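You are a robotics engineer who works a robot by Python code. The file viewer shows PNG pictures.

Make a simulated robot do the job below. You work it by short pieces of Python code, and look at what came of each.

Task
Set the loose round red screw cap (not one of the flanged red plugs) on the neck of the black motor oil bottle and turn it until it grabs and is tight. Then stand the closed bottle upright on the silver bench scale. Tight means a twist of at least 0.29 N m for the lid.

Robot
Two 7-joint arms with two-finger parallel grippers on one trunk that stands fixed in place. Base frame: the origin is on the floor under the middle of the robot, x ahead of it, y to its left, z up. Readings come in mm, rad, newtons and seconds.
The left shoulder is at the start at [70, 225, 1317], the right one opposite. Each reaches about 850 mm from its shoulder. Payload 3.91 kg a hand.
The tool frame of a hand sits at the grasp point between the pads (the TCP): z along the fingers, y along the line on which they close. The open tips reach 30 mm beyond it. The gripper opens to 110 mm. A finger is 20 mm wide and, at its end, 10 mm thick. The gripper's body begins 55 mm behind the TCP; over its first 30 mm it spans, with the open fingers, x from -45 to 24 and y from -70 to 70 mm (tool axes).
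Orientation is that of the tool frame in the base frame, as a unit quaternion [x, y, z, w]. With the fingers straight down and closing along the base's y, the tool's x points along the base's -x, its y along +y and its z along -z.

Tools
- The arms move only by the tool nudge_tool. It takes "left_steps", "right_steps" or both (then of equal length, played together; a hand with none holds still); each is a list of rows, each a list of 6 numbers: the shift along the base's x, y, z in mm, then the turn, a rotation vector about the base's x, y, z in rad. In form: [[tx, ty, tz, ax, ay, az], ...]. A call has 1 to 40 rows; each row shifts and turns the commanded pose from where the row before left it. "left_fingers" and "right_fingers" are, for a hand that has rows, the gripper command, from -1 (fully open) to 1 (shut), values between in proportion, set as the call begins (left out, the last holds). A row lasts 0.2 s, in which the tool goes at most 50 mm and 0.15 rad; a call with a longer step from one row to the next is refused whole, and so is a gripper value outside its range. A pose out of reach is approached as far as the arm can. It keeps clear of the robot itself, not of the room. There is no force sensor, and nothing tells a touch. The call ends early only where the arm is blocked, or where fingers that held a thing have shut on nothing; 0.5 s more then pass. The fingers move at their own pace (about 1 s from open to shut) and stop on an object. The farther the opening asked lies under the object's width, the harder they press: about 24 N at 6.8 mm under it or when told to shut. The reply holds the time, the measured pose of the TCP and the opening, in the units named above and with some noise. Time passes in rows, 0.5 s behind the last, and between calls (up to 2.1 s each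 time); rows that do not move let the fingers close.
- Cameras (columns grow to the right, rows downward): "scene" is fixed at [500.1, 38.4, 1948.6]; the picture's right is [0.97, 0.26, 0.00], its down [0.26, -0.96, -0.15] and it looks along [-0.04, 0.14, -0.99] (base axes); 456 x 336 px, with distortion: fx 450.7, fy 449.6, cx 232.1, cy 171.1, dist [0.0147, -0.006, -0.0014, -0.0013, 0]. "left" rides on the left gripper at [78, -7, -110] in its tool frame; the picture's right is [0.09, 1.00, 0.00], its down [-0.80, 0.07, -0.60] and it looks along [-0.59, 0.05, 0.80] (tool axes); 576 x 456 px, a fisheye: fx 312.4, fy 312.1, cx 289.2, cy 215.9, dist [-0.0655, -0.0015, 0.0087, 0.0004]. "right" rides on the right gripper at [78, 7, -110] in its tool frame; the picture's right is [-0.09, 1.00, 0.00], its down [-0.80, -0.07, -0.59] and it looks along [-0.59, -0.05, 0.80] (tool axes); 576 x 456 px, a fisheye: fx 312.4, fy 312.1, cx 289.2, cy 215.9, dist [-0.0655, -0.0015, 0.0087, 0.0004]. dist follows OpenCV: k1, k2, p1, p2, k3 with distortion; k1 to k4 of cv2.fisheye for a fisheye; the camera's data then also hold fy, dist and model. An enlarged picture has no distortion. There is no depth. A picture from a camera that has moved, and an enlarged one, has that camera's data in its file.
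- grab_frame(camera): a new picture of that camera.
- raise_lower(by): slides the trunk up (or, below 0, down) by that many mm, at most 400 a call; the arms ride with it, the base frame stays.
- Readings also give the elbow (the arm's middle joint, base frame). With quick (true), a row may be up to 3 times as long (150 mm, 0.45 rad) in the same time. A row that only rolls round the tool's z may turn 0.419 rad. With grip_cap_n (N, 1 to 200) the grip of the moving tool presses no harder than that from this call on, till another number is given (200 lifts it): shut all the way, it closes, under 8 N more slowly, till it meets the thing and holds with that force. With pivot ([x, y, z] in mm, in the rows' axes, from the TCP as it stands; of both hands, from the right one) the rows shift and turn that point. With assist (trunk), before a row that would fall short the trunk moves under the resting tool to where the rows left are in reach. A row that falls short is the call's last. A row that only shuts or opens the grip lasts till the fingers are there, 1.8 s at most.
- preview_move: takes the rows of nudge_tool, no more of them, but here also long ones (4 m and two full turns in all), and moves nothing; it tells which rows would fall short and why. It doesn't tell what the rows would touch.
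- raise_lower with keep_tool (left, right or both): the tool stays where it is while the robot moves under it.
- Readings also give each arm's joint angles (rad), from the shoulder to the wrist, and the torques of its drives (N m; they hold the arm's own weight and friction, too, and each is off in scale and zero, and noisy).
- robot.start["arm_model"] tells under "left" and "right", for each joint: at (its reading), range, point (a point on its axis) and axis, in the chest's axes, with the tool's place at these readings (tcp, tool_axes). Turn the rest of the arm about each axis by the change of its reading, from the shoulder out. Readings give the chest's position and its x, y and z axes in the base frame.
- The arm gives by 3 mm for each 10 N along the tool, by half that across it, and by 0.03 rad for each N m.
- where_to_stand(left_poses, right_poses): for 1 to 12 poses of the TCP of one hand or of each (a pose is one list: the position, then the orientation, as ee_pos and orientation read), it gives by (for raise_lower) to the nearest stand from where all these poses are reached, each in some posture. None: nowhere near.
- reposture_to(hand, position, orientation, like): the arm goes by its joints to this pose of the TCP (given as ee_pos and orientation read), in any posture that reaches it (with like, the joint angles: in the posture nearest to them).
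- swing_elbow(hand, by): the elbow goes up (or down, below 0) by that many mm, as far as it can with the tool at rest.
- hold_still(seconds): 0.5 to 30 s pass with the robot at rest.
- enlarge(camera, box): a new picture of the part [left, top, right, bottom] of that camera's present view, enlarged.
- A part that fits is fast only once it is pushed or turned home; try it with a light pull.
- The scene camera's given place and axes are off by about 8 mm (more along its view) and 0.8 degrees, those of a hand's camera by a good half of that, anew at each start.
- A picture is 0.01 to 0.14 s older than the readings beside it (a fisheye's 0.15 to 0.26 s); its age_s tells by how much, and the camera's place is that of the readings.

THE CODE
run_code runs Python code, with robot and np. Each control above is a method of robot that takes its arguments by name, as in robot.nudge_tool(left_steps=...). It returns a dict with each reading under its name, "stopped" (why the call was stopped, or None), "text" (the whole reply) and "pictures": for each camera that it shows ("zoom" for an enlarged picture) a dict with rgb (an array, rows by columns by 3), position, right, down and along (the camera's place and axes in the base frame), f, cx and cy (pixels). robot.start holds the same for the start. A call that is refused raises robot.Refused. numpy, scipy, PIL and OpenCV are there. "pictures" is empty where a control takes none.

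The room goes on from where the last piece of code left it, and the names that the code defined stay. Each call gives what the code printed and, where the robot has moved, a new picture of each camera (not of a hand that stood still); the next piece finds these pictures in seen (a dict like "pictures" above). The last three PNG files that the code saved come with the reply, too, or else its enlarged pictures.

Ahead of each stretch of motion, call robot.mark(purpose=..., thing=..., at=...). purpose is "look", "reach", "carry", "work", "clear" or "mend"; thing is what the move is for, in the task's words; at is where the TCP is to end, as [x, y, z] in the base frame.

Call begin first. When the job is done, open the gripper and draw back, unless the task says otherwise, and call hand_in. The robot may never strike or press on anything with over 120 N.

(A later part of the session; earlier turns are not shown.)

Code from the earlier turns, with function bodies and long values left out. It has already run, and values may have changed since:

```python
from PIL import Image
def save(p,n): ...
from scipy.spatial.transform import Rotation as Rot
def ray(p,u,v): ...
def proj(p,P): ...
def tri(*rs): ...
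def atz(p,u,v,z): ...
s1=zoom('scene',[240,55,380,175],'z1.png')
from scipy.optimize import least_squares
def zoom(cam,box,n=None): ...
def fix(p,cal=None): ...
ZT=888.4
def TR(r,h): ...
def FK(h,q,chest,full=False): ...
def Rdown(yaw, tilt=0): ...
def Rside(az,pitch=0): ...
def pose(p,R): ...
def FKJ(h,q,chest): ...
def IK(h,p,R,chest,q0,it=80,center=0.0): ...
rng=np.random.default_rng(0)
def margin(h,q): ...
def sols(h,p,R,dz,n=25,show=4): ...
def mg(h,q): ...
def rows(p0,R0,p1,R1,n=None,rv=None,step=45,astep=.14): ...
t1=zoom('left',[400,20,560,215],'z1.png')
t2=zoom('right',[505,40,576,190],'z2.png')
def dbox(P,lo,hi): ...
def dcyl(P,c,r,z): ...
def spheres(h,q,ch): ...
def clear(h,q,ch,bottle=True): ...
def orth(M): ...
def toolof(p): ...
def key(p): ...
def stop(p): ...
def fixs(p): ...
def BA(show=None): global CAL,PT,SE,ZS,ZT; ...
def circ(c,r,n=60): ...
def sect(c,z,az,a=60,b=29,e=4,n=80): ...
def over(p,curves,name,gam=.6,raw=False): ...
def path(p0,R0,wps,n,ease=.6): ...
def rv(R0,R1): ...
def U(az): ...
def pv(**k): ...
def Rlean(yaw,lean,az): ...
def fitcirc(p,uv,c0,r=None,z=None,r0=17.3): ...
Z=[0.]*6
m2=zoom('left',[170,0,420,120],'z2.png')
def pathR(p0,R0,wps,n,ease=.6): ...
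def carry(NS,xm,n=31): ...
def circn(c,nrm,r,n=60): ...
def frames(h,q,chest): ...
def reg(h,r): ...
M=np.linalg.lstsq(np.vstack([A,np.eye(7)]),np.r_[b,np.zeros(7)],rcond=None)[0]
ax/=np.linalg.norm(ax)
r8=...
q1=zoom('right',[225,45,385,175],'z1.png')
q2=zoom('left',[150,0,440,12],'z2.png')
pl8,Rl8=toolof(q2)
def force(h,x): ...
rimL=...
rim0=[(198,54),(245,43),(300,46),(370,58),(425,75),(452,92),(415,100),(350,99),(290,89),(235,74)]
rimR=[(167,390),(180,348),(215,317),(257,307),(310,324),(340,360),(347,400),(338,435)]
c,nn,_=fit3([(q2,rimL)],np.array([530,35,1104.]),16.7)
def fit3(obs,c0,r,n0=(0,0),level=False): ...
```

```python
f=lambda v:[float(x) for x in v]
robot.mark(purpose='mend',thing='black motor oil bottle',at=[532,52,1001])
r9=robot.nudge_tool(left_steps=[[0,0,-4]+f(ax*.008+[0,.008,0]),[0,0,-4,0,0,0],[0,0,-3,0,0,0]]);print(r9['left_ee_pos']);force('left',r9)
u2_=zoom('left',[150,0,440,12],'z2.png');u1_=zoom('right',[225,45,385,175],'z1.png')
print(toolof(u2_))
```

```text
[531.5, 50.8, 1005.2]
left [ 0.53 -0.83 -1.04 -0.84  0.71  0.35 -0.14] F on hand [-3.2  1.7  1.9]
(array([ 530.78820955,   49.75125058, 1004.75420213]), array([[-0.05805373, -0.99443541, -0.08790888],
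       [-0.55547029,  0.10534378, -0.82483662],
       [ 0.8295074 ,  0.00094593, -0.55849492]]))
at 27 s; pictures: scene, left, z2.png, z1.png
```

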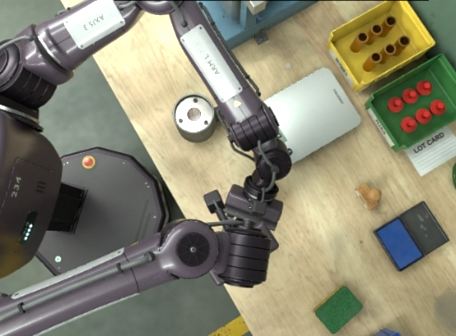

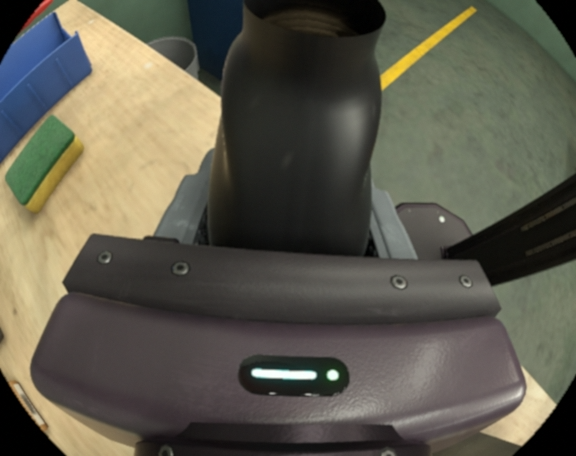

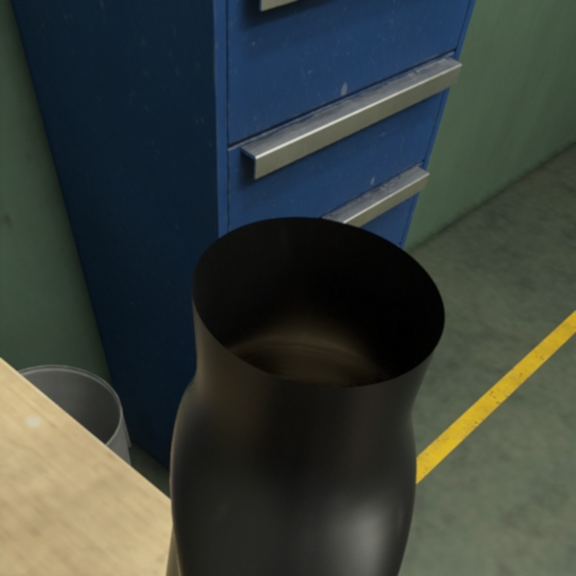

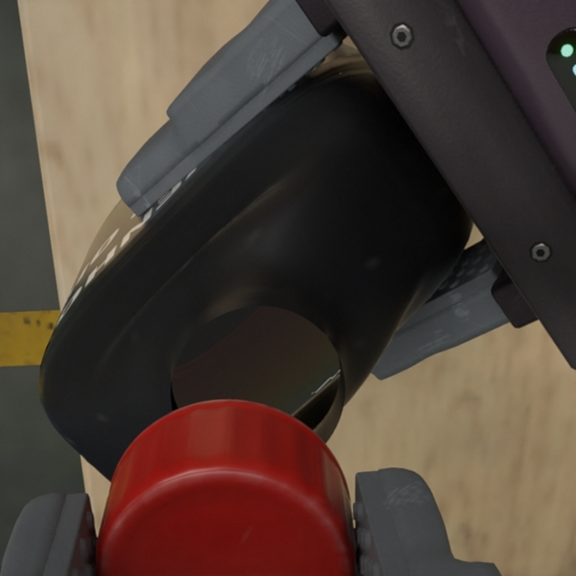

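```python
robot.nudge_tool(left_steps=[Z],left_fingers=-.3)
w=np.array([.04,.065,.07,.065,.04])
r=robot.nudge_tool(left_steps=[f(np.r_[np.array([0,1,-2])*k/w.sum(),-ax*k]) for k in w]);print(r['stopped'])
r10=robot.nudge_tool(left_steps=[Z],left_fingers=1);print(r10['text']);force('left',r10)
v2=zoom('left',[150,0,440,12],'z2.png');v1=zoom('right',[235,85,345,195],'z1.png')
print(toolof(v2),toolof(v1))
over(v1,[],'z1.png',gam=.5);over(v2,[],'z2.png',gam=.45)
```

```text
None
time: 31.1
left_ee_pos: [531.3, 51.6, 1000.3]
left_orientation: [-0.541, 0.601, -0.391, -0.44]
left_gripper_width: 57.4
left_joint angles: [1.744, 0.817, -2.124, 1.592, 0.058, 0.899, -1.796]
left_joint torques: [14.42, -1.91, 6.77, -2.08, 1.04, -0.15, -0.13]
left_elbow: [287.2, 429.6, 1203.5]
right_ee_pos: [528.3, 23.6, 1169.0]
right_orientation: [0.364, 0.931, -0.001, -0.001]
right_gripper_width: 39.1
right_joint angles: [2.632, -0.199, -2.532, 1.267, -0.548, 1.307, -2.304]
right_joint torques: [11.31, 6.23, -0.06, -9.22, -0.12, -0.06, -0.01]
right_elbow: [226.3, -155.6, 1425.1]
left joints allow a turn about the tool's z of: [1.571, -5.585]
trunk travel left (down, up): [-672.0, 268.0]
chest position: [4.5, 1.7, 1175.8]
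chest axes: [[1.0, 0.0, -0.0038], [-0.0001, 1.0, -0.0016], [0.0038, 0.0016, 1.0]]
left [-0.25 -1.19 -1.1  -0.94  0.6  -0.12 -0.13] F on hand [-4.7  3.9  3.7]
(array([530.97464111,  52.08654035, 998.98899186]), array([[-0.0274151 , -0.9938685 , -0.10711588],
       [-0.30560867,  0.11035874, -0.94574007],
       [ 0.95176244,  0.00680798, -0.30676033]])) (array([ 528.31853932,   24.42088819, 1167.78565241]), array([[-0.73492863,  0.67813973, -0.00253304],
       [ 0.67814248,  0.73493039, -0.00032677],
       [ 0.00164001, -0.00195792, -0.99999674]]))
at 31 s; pictures: scene, left, z1.png, z2.png
```

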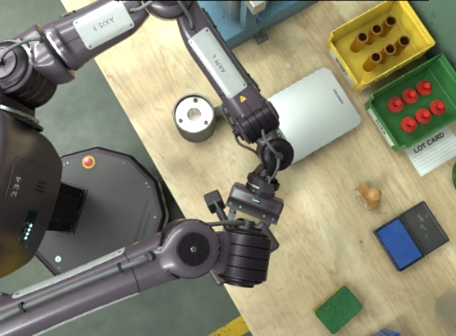

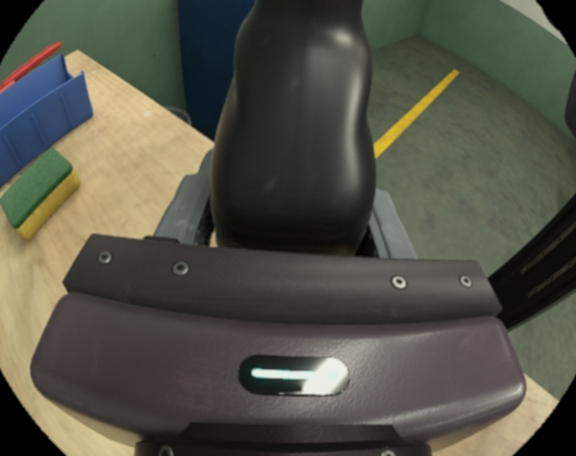

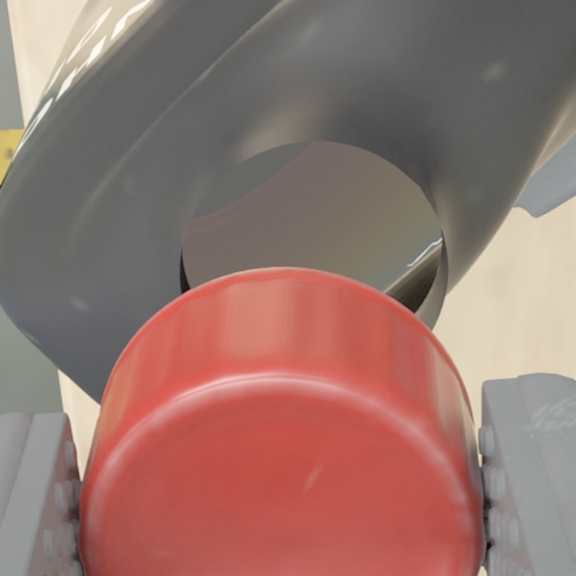

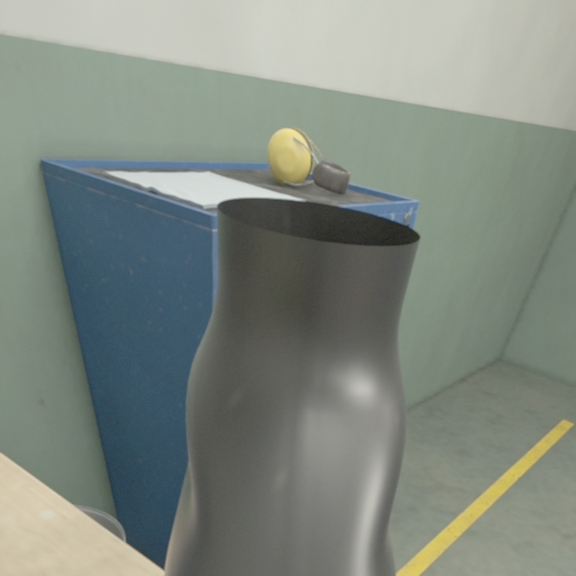

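```python
rimR=[(180,262),(190,217),(225,173),(270,148),(320,141),(370,151),(415,180),(440,218),(448,265),(442,305),(432,329)]
rimL=[(217,206),(250,199),(300,201),(360,212),(405,226),(420,237),(390,246),(340,243),(290,235),(240,221)]
c0_=np.array([530,33,1091.])
print('R',fit3([(v1,rimR)],c0_,16.7,level=True));print('L',fit3([(v2,rimL)],c0_,16.7));print('both',fit3([(v1,rimR),(v2,rimL)],c0_,16.7,level=True))
v3=zoom('right',[230,120,350,235]);pr,Rr=toolof(v3)
def tc(x,y,z,r): return pr+circ([x,y,z],r)@Rr.T
over(fix(v3),[tc(0,0,35.3,19.3),tc(0,0,15.3,19)],'z1.png',raw=True)
v4=zoom('left',[110,0,480,8]);over(v4,[],'z2.png')
```

```text
R (array([ 528.4,   30.5, 1092.4]), array([ 0., -0.]), np.float64(0.11))
L (array([ 528.6,   31.6, 1090.1]), array([-0.002, -0.005]), np.float64(0.08))
both (array([ 528.6,   30.3, 1090. ]), array([ 0., -0.]), np.float64(0.41))
at 31 s; pictures: z1.png, z2.png
```

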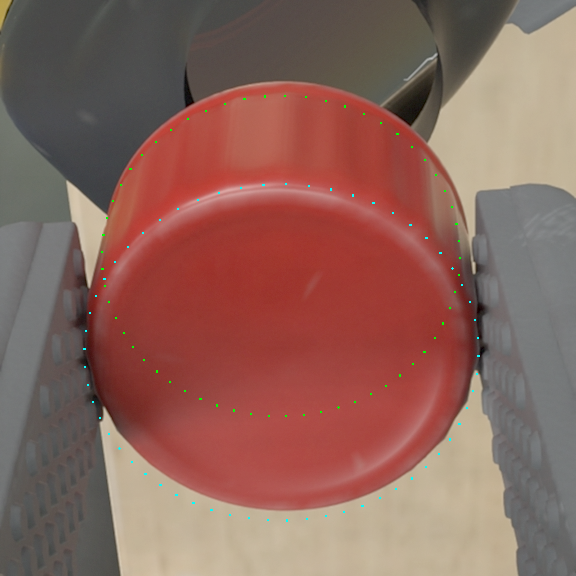

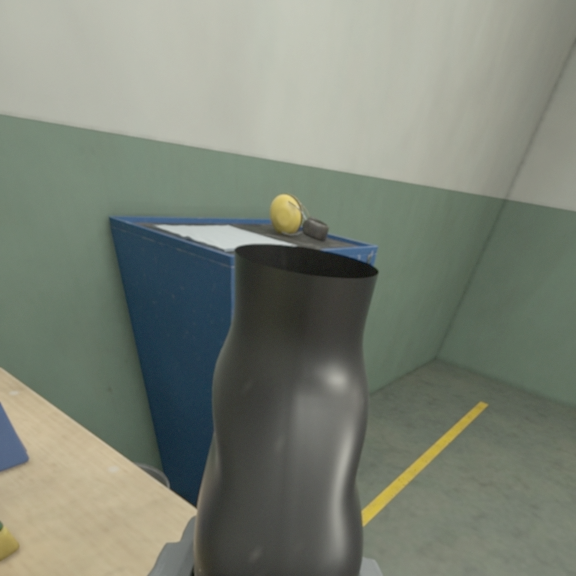

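```python
robot.mark(purpose='carry',thing='red screw cap onto the neck of the black motor oil bottle',at=[529,30,1122])
r11=robot.nudge_tool(right_steps=[[.5,2.5,-2,0,0,0],[.6,2.8,-5,0,0,0],[0,0,-7,0,0,0],[0,0,-4,0,0,0],Z]);print(r11['right_ee_pos'],r11['stopped']);force('right',r11);force('left',r11)
def look(N0=np.array([528.5,30.5,1090.5])):
    global w1,w2
    w1=zoom('right',[225,85,355,230]);w2=zoom('left',[150,0,440,8]);pr,Rr=toolof(w1);print('tool',pr.round(1),Rr[:,2].round(4),'left',toolof(w2)[0].round(1))
    cb=pr+circ([1.2,0,35.3],19.4)@Rr.T
    over(fix(w1),[circ(N0,16.7),cb],'z1.png',raw=True);over(fix(w2),[circ(N0,16.7),cb,circ([N0[0],N0[1],cb[:,2].mean()],19.4)],'z2.png',raw=True)
look()
```

```text
[530.5, 30.8, 1149.2] None
right [-1.22 -0.04 -1.06 -1.4  -0.08 -0.1  -0.03] F on hand [-9.1 -2.6  3.2]
left [ 0.32 -0.63 -1.4  -0.76  0.4  -0.24 -0.09] F on hand [-2.9  1.6  2.4]
tool [ 529.6   31.  1150.1] [-0.0034 -0.0006 -1.    ] left [531.   52.1 999. ]
at 33 s; pictures: scene, right, z1.png, z2.png
```

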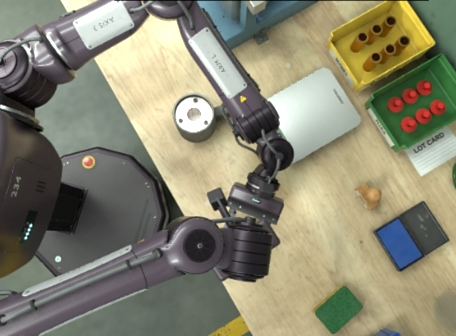

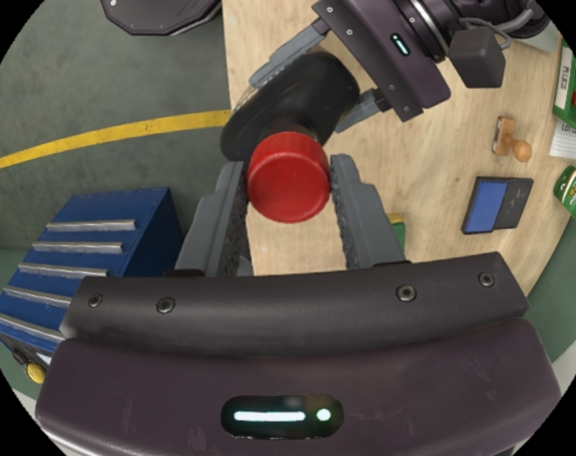

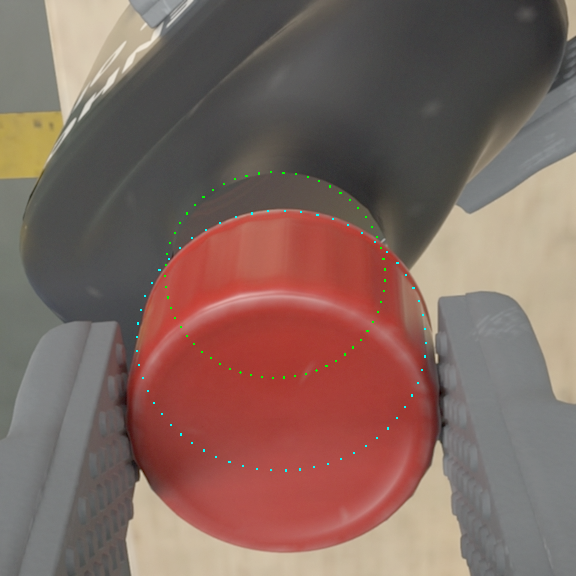

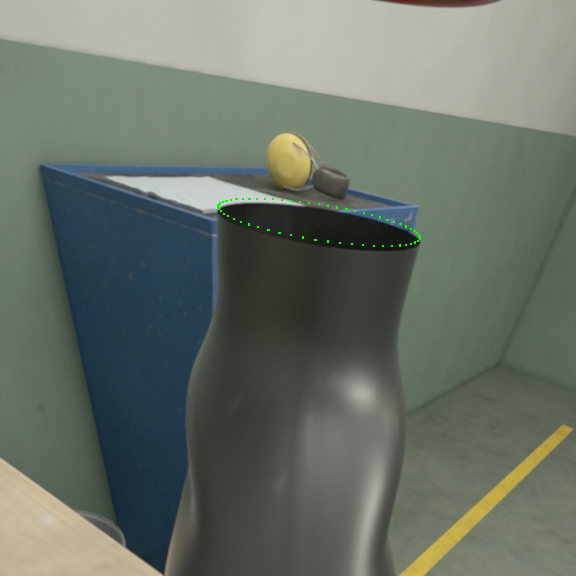

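```python
r12=robot.nudge_tool(right_steps=[[0,-1.3,-2,0,0,0],[0,0,-4,0,0,0],[0,0,-3,0,0,0],[0,0,-3,0,0,0],Z]);print(r12['right_ee_pos'],r12['stopped']);force('right',r12);force('left',r12);look()
```

```text
[531.9, 27.8, 1140.2] None
right [-2.81 -1.12 -1.16 -0.3  -0.16 -0.17 -0.04] F on hand [-9.3 -3.2  7.1]
left [-0.04 -0.99 -1.2  -1.06  0.64 -0.07 -0.04] F on hand [-4.6  3.3  3.4]
tool [ 530.5   29.9 1140.3] [-0.0041  0.0026 -1.    ] left [530.8  52.2 999. ]
at 34 s; pictures: scene, right, z1.png, z2.png
```

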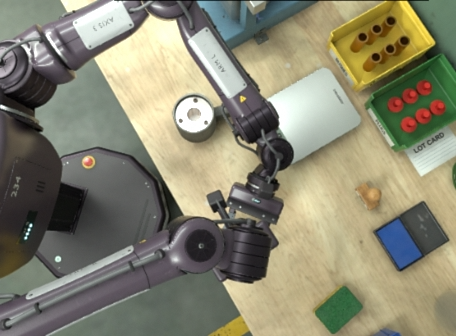

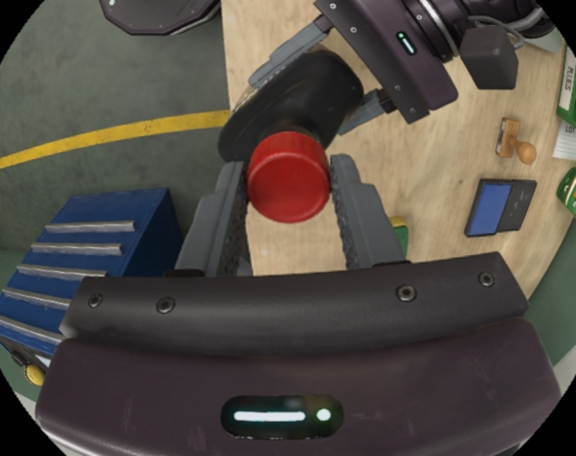

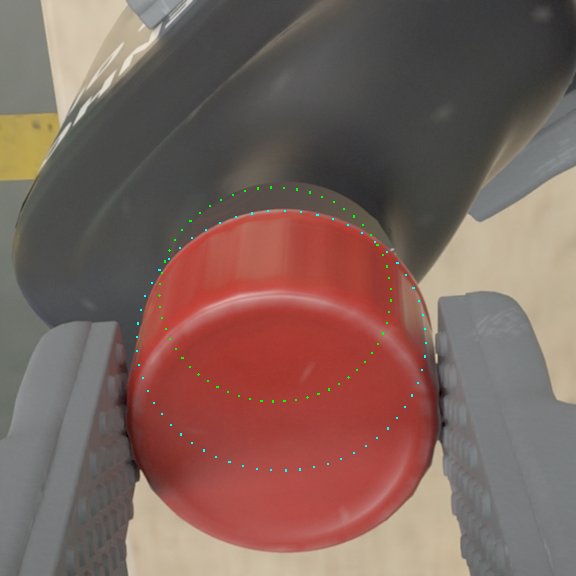

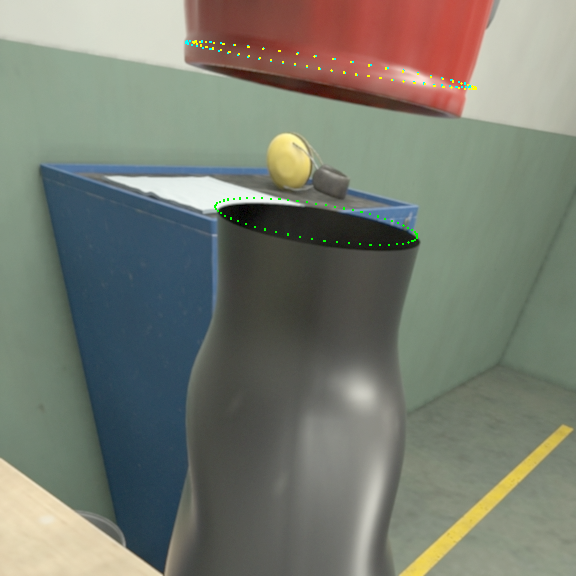

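```python
r13=robot.nudge_tool(right_steps=[[-.8,1.3,0,0,0,0],[0,0,-2,0,0,0],[0,0,-2,0,0,0],Z]);print(r13['right_ee_pos'],r13['stopped']);force('right',r13);force('left',r13);look()
```

```text
[531.8, 28.0, 1139.7] None
right [-5.33 -2.63 -0.55  2.43  0.11 -0.27  0.07] F on hand [-5.2 -3.  12.2]
left [ 0.32 -0.45 -0.98 -0.67  0.7  -0.22 -0.02] F on hand [-2.4  1.3  1.7]
tool [ 530.4   30.1 1139.8] [-0.0049  0.0022 -1.    ] left [530.4  51.5 999.5]
at 35 s; pictures: scene, z1.png, z2.png
```

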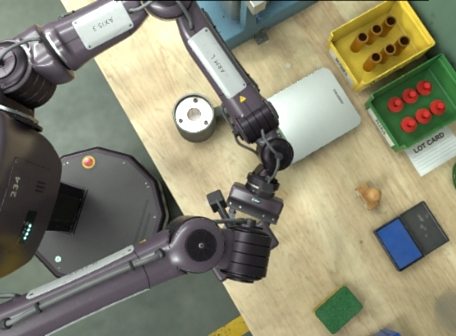

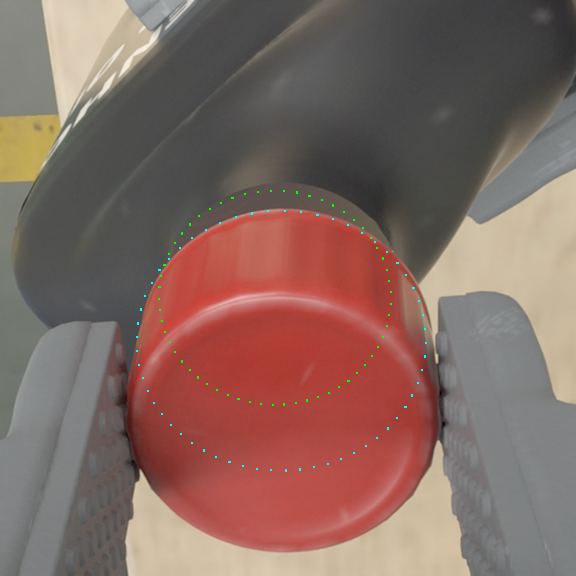

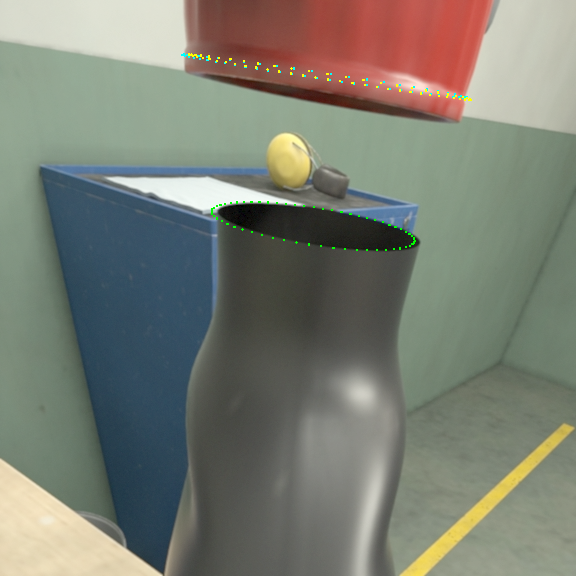

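```python
robot.mark(purpose='work',thing='red screw cap',at=[529,30,1128])
pr,Rr=toolof(w1);TURN=0
r14=robot.nudge_tool(right_steps=[[-.6,.5,1,0,0,-.08],[0,0,0,0,0,-.12],[0,0,0,0,0,-.12],[0,0,-1,0,0,-.08],Z],pivot=f(Rr@[1,0,30]));TURN+=.4
print(r14['right_ee_pos'],r14['stopped']);force('right',r14);force('left',r14);look()
```

```text
[529.6, 30.2, 1134.1] None
right [-1.37  0.15 -1.32 -1.41 -0.06 -0.03 -0.06] F on hand [-9.6 -2.3  3.8]
left [ 0.18 -0.58 -1.42 -0.82  0.59 -0.16 -0.11] F on hand [-3.   1.6  2.6]
tool [ 529.    30.3 1133.6] [-0.0024 -0.0039 -1.    ] left [531.3  51.9 998.7]
at 36 s; pictures: scene, right, z1.png, z2.png
```

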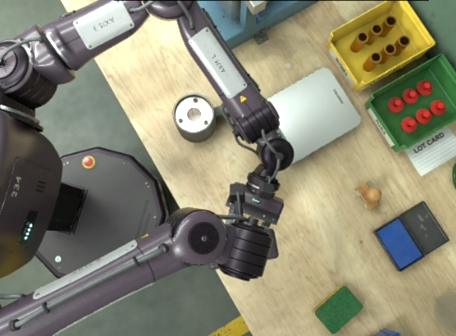

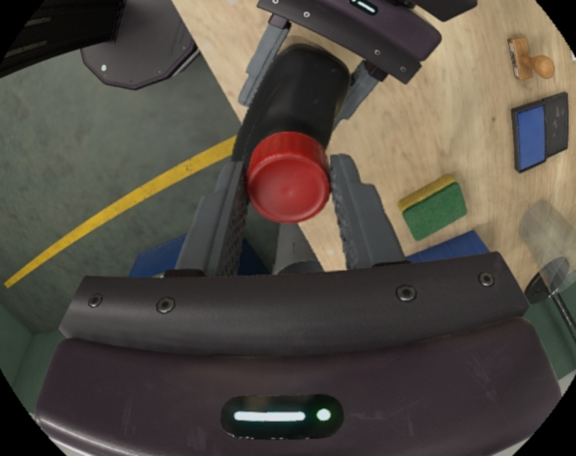

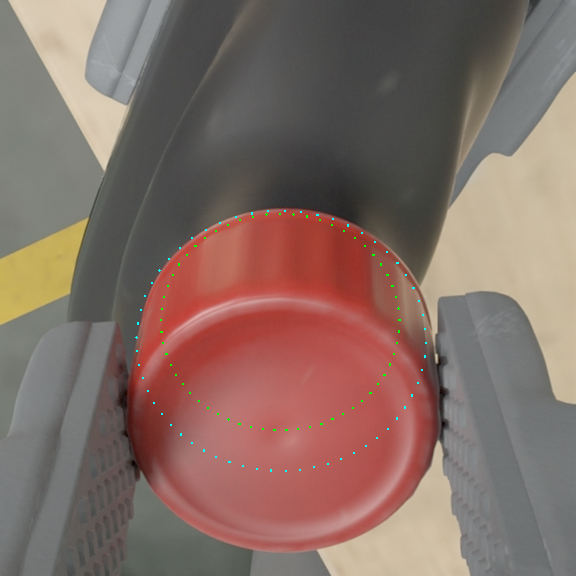

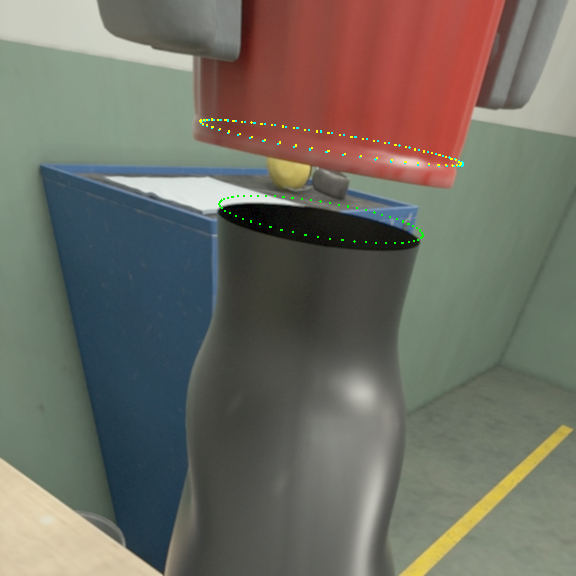

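```python
r15=robot.nudge_tool(right_steps=[[0,0,-2.5,0,0,0],[0,0,-2.5,0,0,0],[0,0,-2,0,0,0],Z])
print(r15['right_ee_pos'],r15['stopped']);force('right',r15);force('left',r15);look()
```

```text
[528.9, 29.7, 1127.7] None
right [-1.09  0.47 -1.01 -1.07 -0.08 -0.13  0.01] F on hand [-7.1 -1.3  2.8]
left [-0.1  -0.2  -1.35 -0.93  0.53 -0.1  -0.04] F on hand [-2.7  0.8  2.6]
tool [ 528.2   31.4 1125.6] [-0.0043 -0.0028 -1.    ] left [531.3  51.9 998.7]
at 37 s; pictures: scene, right, z1.png, z2.png
```

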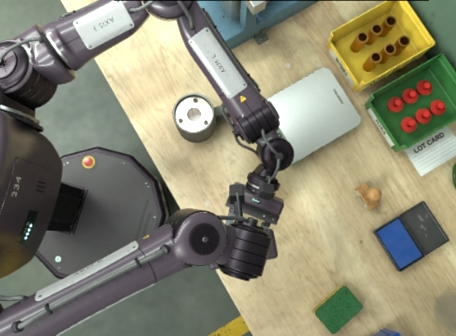

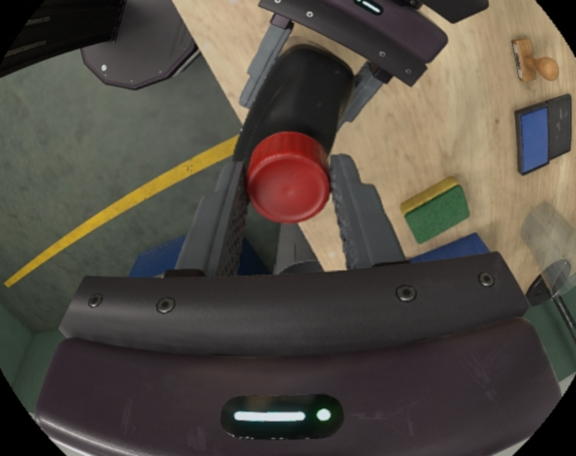

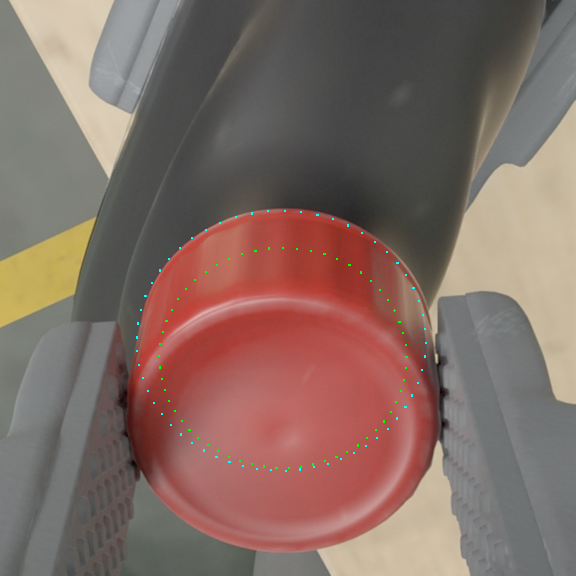

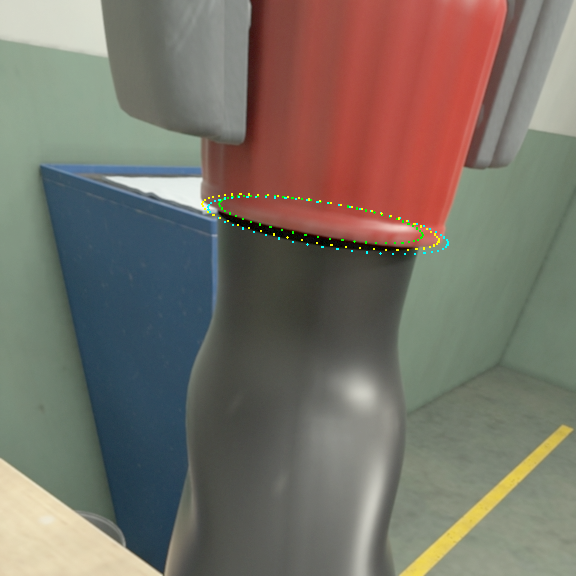

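```python
r16=robot.nudge_tool(right_steps=[[.2,0,-2,0,0,0],[0,0,-2,0,0,0],Z])
print(r16['right_ee_pos'],r16['stopped'],r16['right_joint angles']);force('right',r16);force('left',r16);look()
```

```text
[529.1, 30.2, 1124.4] None [2.525, -0.185, -2.435, 1.272, -0.766, 1.183, -2.044]
right [-2.4   0.2  -1.39 -0.18 -0.1  -0.42  0.03] F on hand [-7.3 -0.7  5.6]
left [ 0.65 -1.08 -1.38 -0.59  0.35 -0.05 -0.03] F on hand [-3.   2.5  2.2]
tool [ 529.4   29.8 1124.9] [-0.0057 -0.0063 -1.    ] left [531.2  52.  998.6]
at 38 s; pictures: scene, z1.png, z2.png
```

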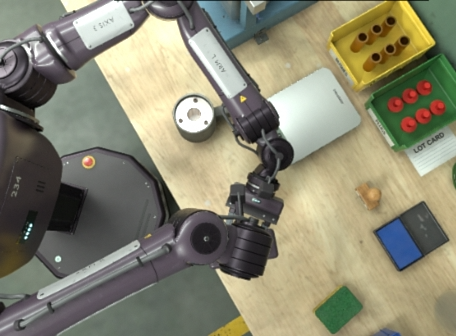

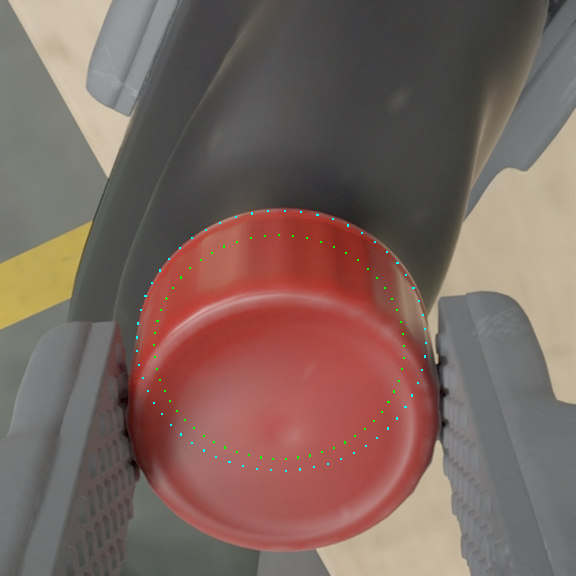

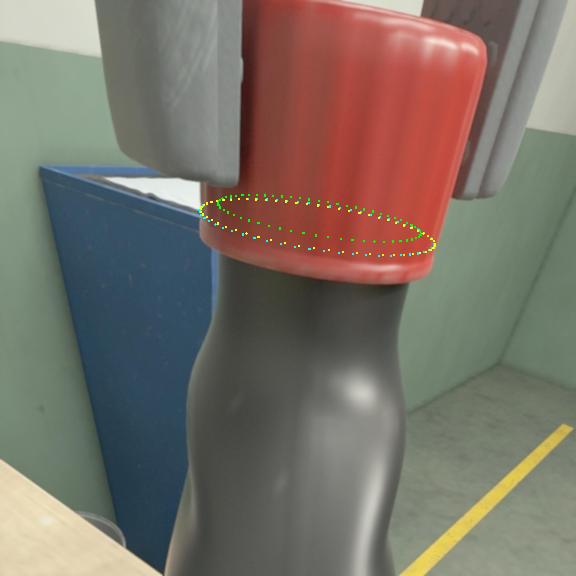

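```python
def rep(r):
    print('turn',round(TURN,2),r['stopped'],r['right_ee_pos'],'q7',r['right_joint angles'][6],'w',r['right_gripper_width'],r['left_gripper_width'],r['left_ee_pos']);force('right',r);force('left',r)
def turn(a,dz=0,dx=0,dy=0,st=.25):
    global TURN
    first=min(a,.12);n=int(np.ceil((a-first)/st-1e-9))
    R_=[[dx,dy,dz,0,0,-first]]+[[0,0,0,0,0,-(a-first)/n] for _ in range(n)]
    r=robot.nudge_tool(right_steps=R_);TURN+=a;rep(r);return r
r17=turn(1.6,-2,-.6);look()
```

```text
turn 2.0 None [529.4, 30.5, 1124.7] q7 -0.785 w 38.5 57.4 [531.2, 51.7, 1000.2]
right [-3.47 -1.28 -1.23  1.68 -0.08 -0.14  0.02] F on hand [-1.9 -0.2  8. ]
left [ 0.1  -0.5  -1.05 -0.53  0.49 -0.1   0.09] F on hand [-2.1  1.3  1.9]
tool [ 528.    30.6 1124.5] [-0.0023  0.0051 -1.    ] left [531.6  51.9 999.2]
at 40 s; pictures: scene, right, z1.png, z2.png
```

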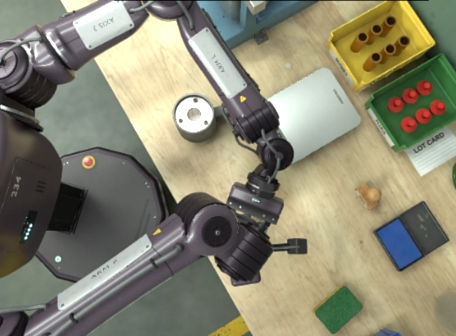

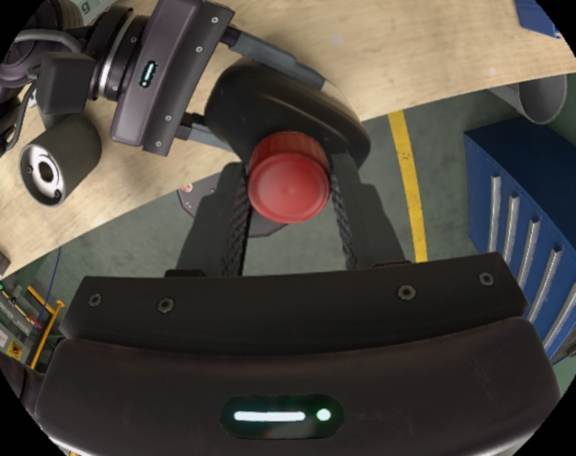

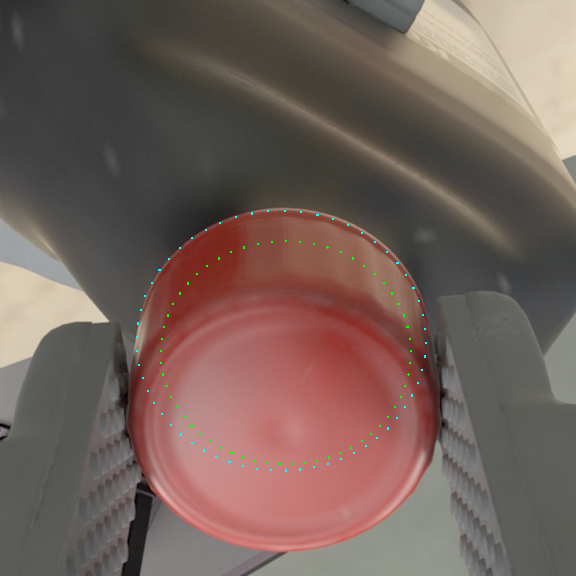

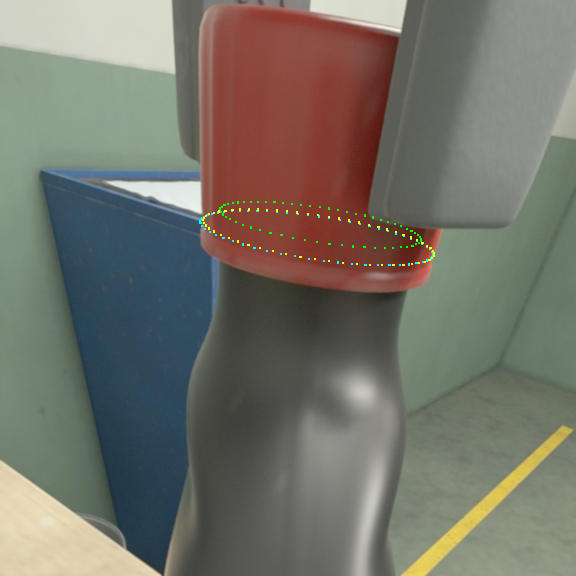

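```python
hist=[w2]
r=turn(1.7,-1)
while abs(r['right_joint torques'][6])<.17 and r['right_joint angles'][6]<2.1 and not r['stopped']:
    r=turn(.8,-.4)
print(r['text']);look();hist.append(w2)
```

```text
turn 3.7 None [529.3, 30.5, 1123.1] q7 0.904 w 38.5 57.4 [531.6, 51.7, 1000.2]
right [-3.01 -0.66 -1.25  0.95 -0.17  0.03  0.02] F on hand [-3.6 -0.4  6.9]
left [ 0.22 -0.3  -1.45  0.02  0.55 -0.1  -0.04] F on hand [ 0.2 -0.2  1.2]
turn 4.5 None [528.8, 29.0, 1122.8] q7 1.707 w 38.5 57.4 [531.2, 51.7, 1000.2]
right [-3.24 -0.99 -1.49  0.61 -0.18  0.05  0.03] F on hand [-5.8 -1.6  7.9]
left [ 0.47 -1.07 -1.45 -0.46  0.4   0.05  0.07] F on hand [-2.6  2.4  2.4]
turn 5.3 None [530.4, 29.8, 1121.6] q7 2.484 w 38.6 57.4 [531.4, 51.6, 1000.1]
right [-3.35 -0.54 -1.44  1.08 -0.79  0.16  0.72] F on hand [-3.8  0.   7.6]
left [-0.04 -0.07 -1.27 -0.65  0.35 -0.26  0.3 ] F on hand [-1.6  0.2  2. ]
time: 43.8
left_ee_pos: [531.4, 51.6, 1000.1]
left_orientation: [-0.532, 0.607, -0.388, -0.444]
left_gripper_width: 57.4
left_joint angles: [1.737, 0.806, -2.124, 1.576, 0.063, 0.927, -1.805]
left_joint torques: [14.75, -0.76, 6.57, -1.81, 0.79, -0.29, 0.3]
left_elbow: [289.4, 429.7, 1202.1]
right_ee_pos: [530.4, 29.8, 1121.6]
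right_orientation: [-0.134, 0.991, -0.001, 0.001]
right_gripper_width: 38.6
right_joint angles: [2.374, -0.141, -2.206, 1.145, -1.265, 1.014, 2.484]
right_joint torques: [10.49, 5.12, 2.02, -5.54, -0.8, 0.2, 0.72]
right_elbow: [284.3, -167.1, 1381.0]
right joints allow a turn about the tool's z of: [0.524, -6.109]
trunk travel left (down, up): [-672.0, 268.0]
chest position: [4.2, 1.4, 1176.7]
chest axes: [[1.0, 0.0, -0.0043], [-0.0001, 1.0, -0.0015], [0.0043, 0.0015, 1.0]]
tool [ 529.3   30.3 1121.5] [ 0.0024 -0.0021 -1.    ] left [531.9  52.2 998.8]
at 44 s; pictures: scene, right, z1.png, z2.png
```

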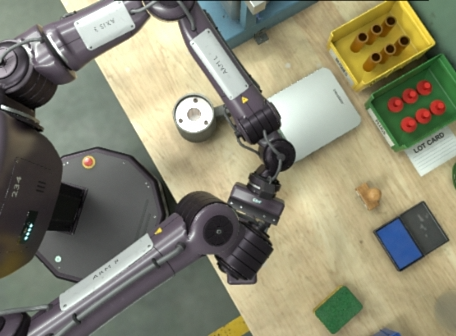

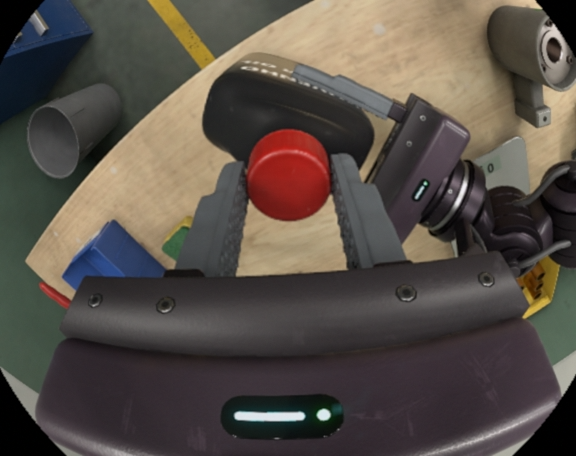

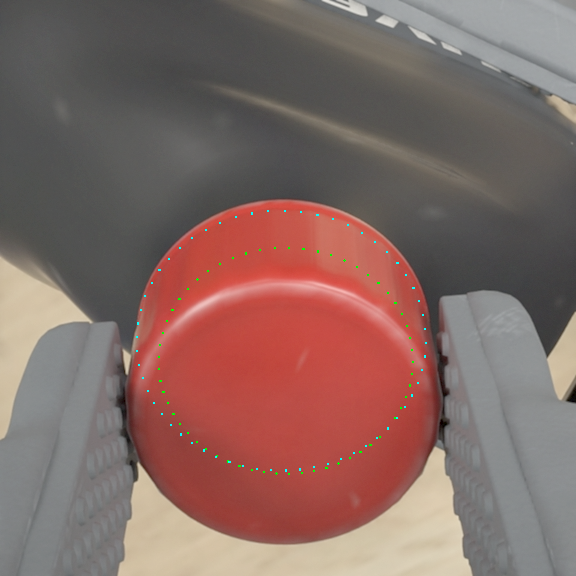

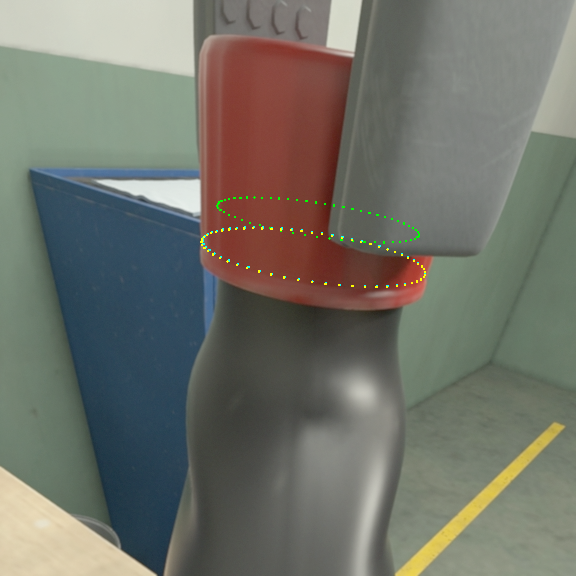

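```python
robot.mark(purpose='work',thing='red screw cap',at=[530,30,1125])
r19=robot.nudge_tool(right_steps=[[0,0,2,0,0,.04],[0,0,3,0,0,0],[0,0,2.5,0,0,0],Z]);rep(r19);look();hist.append(w2)
Image.fromarray(np.hstack([h['rgb'][0:400,150:500] for h in hist[-2:]])).save('z1.png')
```

```text
turn 5.3 None [529.9, 29.7, 1122.9] q7 2.461 w 38.9 57.3 [531.8, 51.7, 1001.0]
right [ 4.2   1.57  0.3  -4.54 -0.38  0.21  0.04] F on hand [-9.2 -4.1 -7.8]
left [-0.68  0.17 -2.23 -1.06 -0.11 -0.36  0.07] F on hand [-2.3 -0.4  3.8]
tool [ 529.2   31.1 1123.1] [-0.0002 -0.0048 -1.    ] left [ 531.9   50.8 1002. ]
at 45 s; pictures: scene, z2.png, z1.png
```

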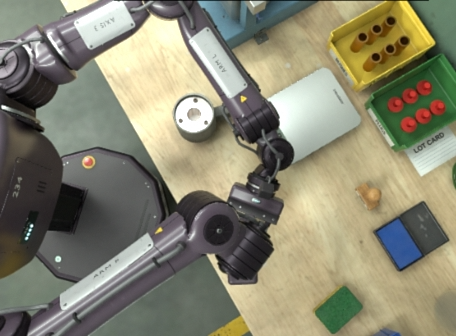

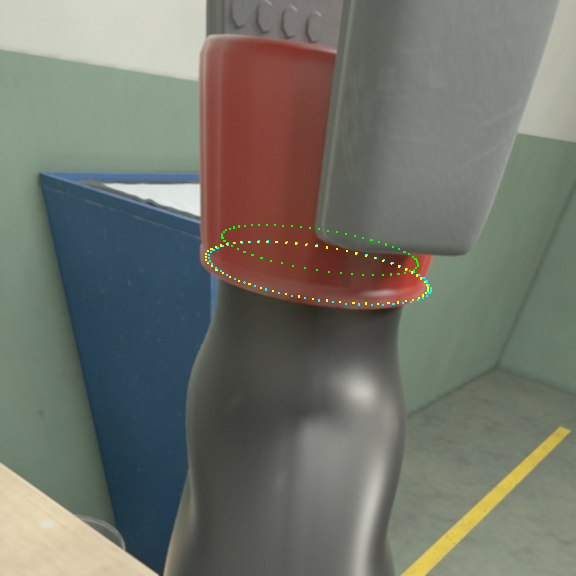

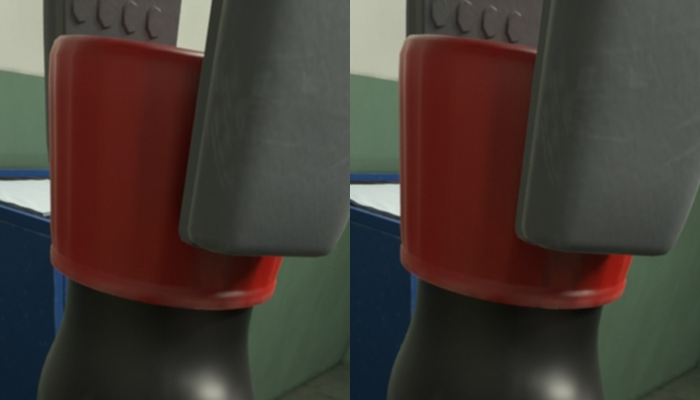

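```python
pr,Rr=toolof(w1)
Rs=path(pr,Rr,[(.35,pr+[-3,-3,32],[0,0,0]),(1,[430,-110,1185],[0,0,0])],9)
t=pv(right_steps=Rs);print(t)
if 'every row' in t:
    robot.mark(purpose='clear',thing='red screw cap',at=[430,-110,1190])
    robot.nudge_tool(right_steps=[Z],right_fingers=-.35)
    r20=robot.nudge_tool(right_steps=Rs);print(r20['text'])
SC=np.array([atz(fix(s1),u,v,ZS) for u,v in [(63,147),(279,26),(380,193),(162,313)]]);print(SC.round(),SC.mean(0),ZS-ZT)
for n in('S_l2','S_l3','tbtn','sc1','sc2','sc3','lug'):print(n,PT[n].round())
A,B=fixs(t1),fixs(t2)
for n,a_,b_ in[('lid corner',(235,416),(464,448)),('latch1',(203,493),(431,516)),('latch2',(195,472),(426,499))]: print(n,tri(ray(A,*a_),ray(B,*b_)))
x1=zoom('scene',[150,0,400,180],'z1.png');x2=zoom('left',[150,0,440,8],'z2.png')
```

```text
every row is in reach
time: 49.1
left_ee_pos: [531.3, 51.3, 999.1]
left_orientation: [-0.539, 0.6, -0.391, -0.442]
left_gripper_width: 57.3
left_joint angles: [1.74, 0.82, -2.122, 1.593, 0.061, 0.901, -1.798]
left_joint torques: [15.95, -1.84, 6.95, -1.13, 0.99, 0.0, -0.05]
left_elbow: [285.6, 431.4, 1202.5]
right_ee_pos: [427.5, -111.1, 1188.2]
right_orientation: [-0.138, 0.99, -0.003, -0.001]
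right_gripper_width: 74.5
right_joint angles: [2.752, 0.349, -2.201, 1.752, -1.325, 1.031, 2.461]
right_joint torques: [8.68, 0.32, 2.91, -7.63, -0.22, 0.0, -0.05]
right_elbow: [192.6, -312.2, 1439.1]
right joints allow a turn about the tool's z of: [0.524, -5.585]
trunk travel left (down, up): [-672.0, 268.0]
chest position: [5.6, 1.8, 1176.8]
chest axes: [[1.0, 0.0001, -0.0039], [-0.0001, 1.0, -0.0012], [0.0039, 0.0012, 1.0]]
[[480. 357. 900.]
 [637. 512. 900.]
 [755. 386. 900.]
 [597. 237. 900.]] [617.24858052 372.87262814 900.29954388] 18.880869066260743
S_l2 [542. 343. 900.]
S_l3 [584. 300. 900.]
tbtn [593. 274. 901.]
sc1 [356. 322. 967.]
sc2 [392. 279. 967.]
sc3 [336. 269. 968.]
lug [442. 346. 937.]
lid corner (array([ 389.6,  525.9, 1078. ]), [1.4, 1.4])
latch1 (array([ 458.2,  518.4, 1100.8]), [0.1, 0.1])
latch2 (array([ 438.7,  501.5, 1096.8]), [0.5, 0.5])
at 49 s; pictures: scene, right, z1.png, z2.png
```

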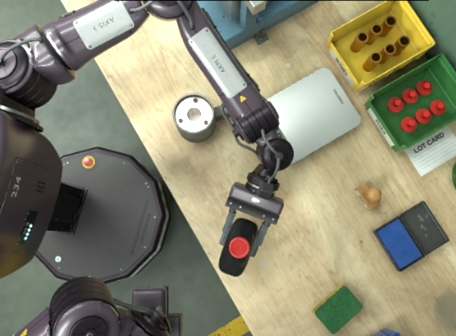

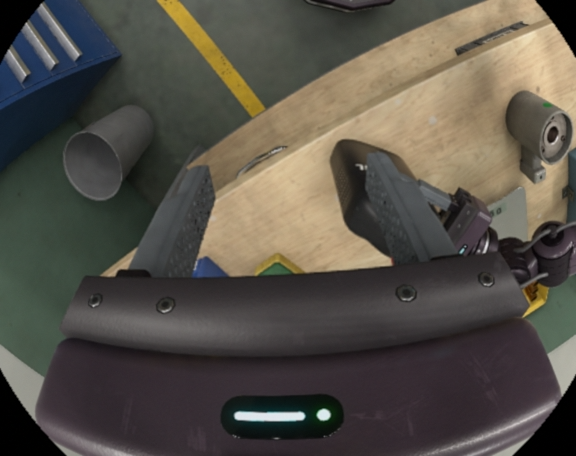

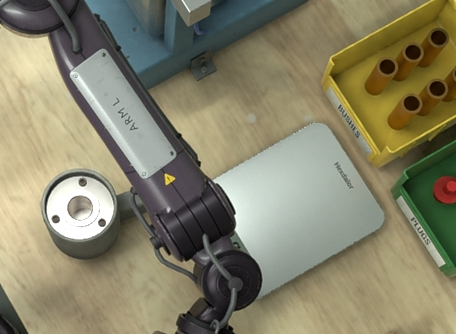

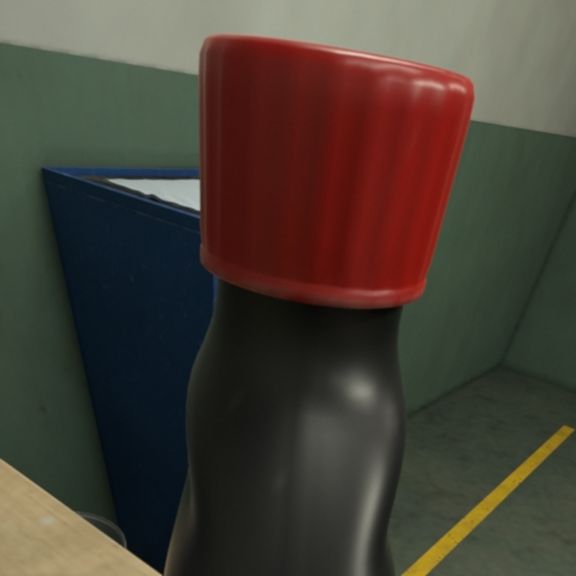

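```python
pl,Rl=toolof(x2);print(pl,np.degrees(np.arctan2(Rl[1,2],Rl[0,2])))
a=np.radians(101)
Ls=path(pl,Rl,[(.12,pl+[2,6,35],[0,0,.03*a]),(.42,[590,140,1065],[0,0,.45*a]),(.7,[615,295,1068],[0,0,.87*a]),(.88,[609,375,1056],[0,0,a]),(1,[608,382,1035],[0,0,a])],22)
print(np.linalg.norm(np.array(Ls)[:,3:],axis=1).max(),np.linalg.norm(np.array(Ls)[:,:3],axis=1).max())
print(pv(left_steps=Ls+[[0,0,-9,0,0,0]]*2+[[-15,-2,25,0,0,0]]*7))
q=np.array(r20['left_joint angles']);p=pl.copy();R=Rl.copy();ch=np.array(r20['chest position'])+[4,1,-2];c0=np.array([389,525.])
for i,row in enumerate(Ls+[[0,0,-9,0,0,0]]*2+[[-15,-2,25,0,0,0]]*7):
    p=p+row[:3];R=Rot.from_rotvec(row[3:]).as_matrix()@R;q,e,pts=IK('left',p,R,ch,q)
    if i%2: print(i,p.round(),q.round(2),pts[3].round(),clear('left',q,ch,False).round())
```

```text
[532.10335076  52.44664158 999.43082212] -96.37933987470987
0.15572540358305437 31.96544347515414
every row is in reach
1 [ 533.   54. 1017.] [ 1.77  0.84 -2.11  1.62  0.04  0.89 -1.77] [ 285.  439. 1207.] [ 95.  86.  99.  74. 100.]
3 [ 535.   61. 1038.] [ 1.82  0.89 -2.1   1.67  0.02  0.84 -1.74] [ 273.  450. 1215.] [ 98.  85. 100.  83. 113.]
5 [ 553.   81. 1052.] [ 1.86  1.   -2.1   1.76 -0.01  0.66 -1.68] [ 248.  469. 1216.] [ 97.  83.  96.  84. 118.]
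7 [ 577.  114. 1062.] [ 1.9   1.11 -2.09  1.87 -0.05  0.37 -1.61] [ 219.  488. 1213.] [ 92.  86.  95.  83. 115.]
9 [ 594.  152. 1066.] [ 1.93  1.21 -2.09  1.97 -0.08  0.08 -1.55] [ 194.  500. 1208.] [ 95.  88. 100.  77. 103.]
11 [ 606.  208. 1067.] [ 1.95  1.3  -2.1   2.04 -0.13 -0.19 -1.49] [ 169.  511. 1201.] [ 96.  91. 101.  67.  89.]
13 [ 614.  270. 1068.] [ 1.97  1.37 -2.1   2.06 -0.18 -0.41 -1.42] [ 150.  517. 1195.] [ 90.  88. 100.  63.  80.]
15 [ 614.  325. 1066.] [ 1.98  1.43 -2.1   2.06 -0.22 -0.53 -1.39] [ 133.  521. 1189.] [82. 75. 98. 65. 74.]
17 [ 609.  371. 1058.] [ 1.97  1.49 -2.11  2.04 -0.22 -0.59 -1.39] [ 117.  524. 1182.] [72. 61. 88. 66. 66.]
19 [ 608.  381. 1046.] [ 1.95  1.5  -2.13  2.03 -0.16 -0.58 -1.43] [ 114.  524. 1179.] [63. 55. 84. 57. 55.]
21 [ 608.  382. 1035.] [ 1.93  1.5  -2.15  2.02 -0.11 -0.58 -1.45] [ 115.  524. 1178.] [60. 53. 83. 48. 45.]
23 [ 608.  382. 1017.] [ 1.89  1.48 -2.18  2.   -0.03 -0.58 -1.48] [ 119.  524. 1177.] [59. 53. 83. 33. 28.]
25 [ 578.  378. 1067.] [ 2.    1.62 -2.08  2.14 -0.28 -0.6  -1.43] [  81.  527. 1167.] [77. 59. 99. 57. 74.]
27 [ 548.  374. 1117.] [ 2.11  1.71 -1.95  2.25 -0.57 -0.58 -1.3 ] [  59.  526. 1156.] [103.  52. 120.  87. 125.]
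29 [ 518.  370. 1167.] [ 2.23  1.74 -1.81  2.32 -0.87 -0.52 -1.13] [  54.  525. 1152.] [117.  76. 141. 132. 179.]
at 49 s; pictures: scene
```

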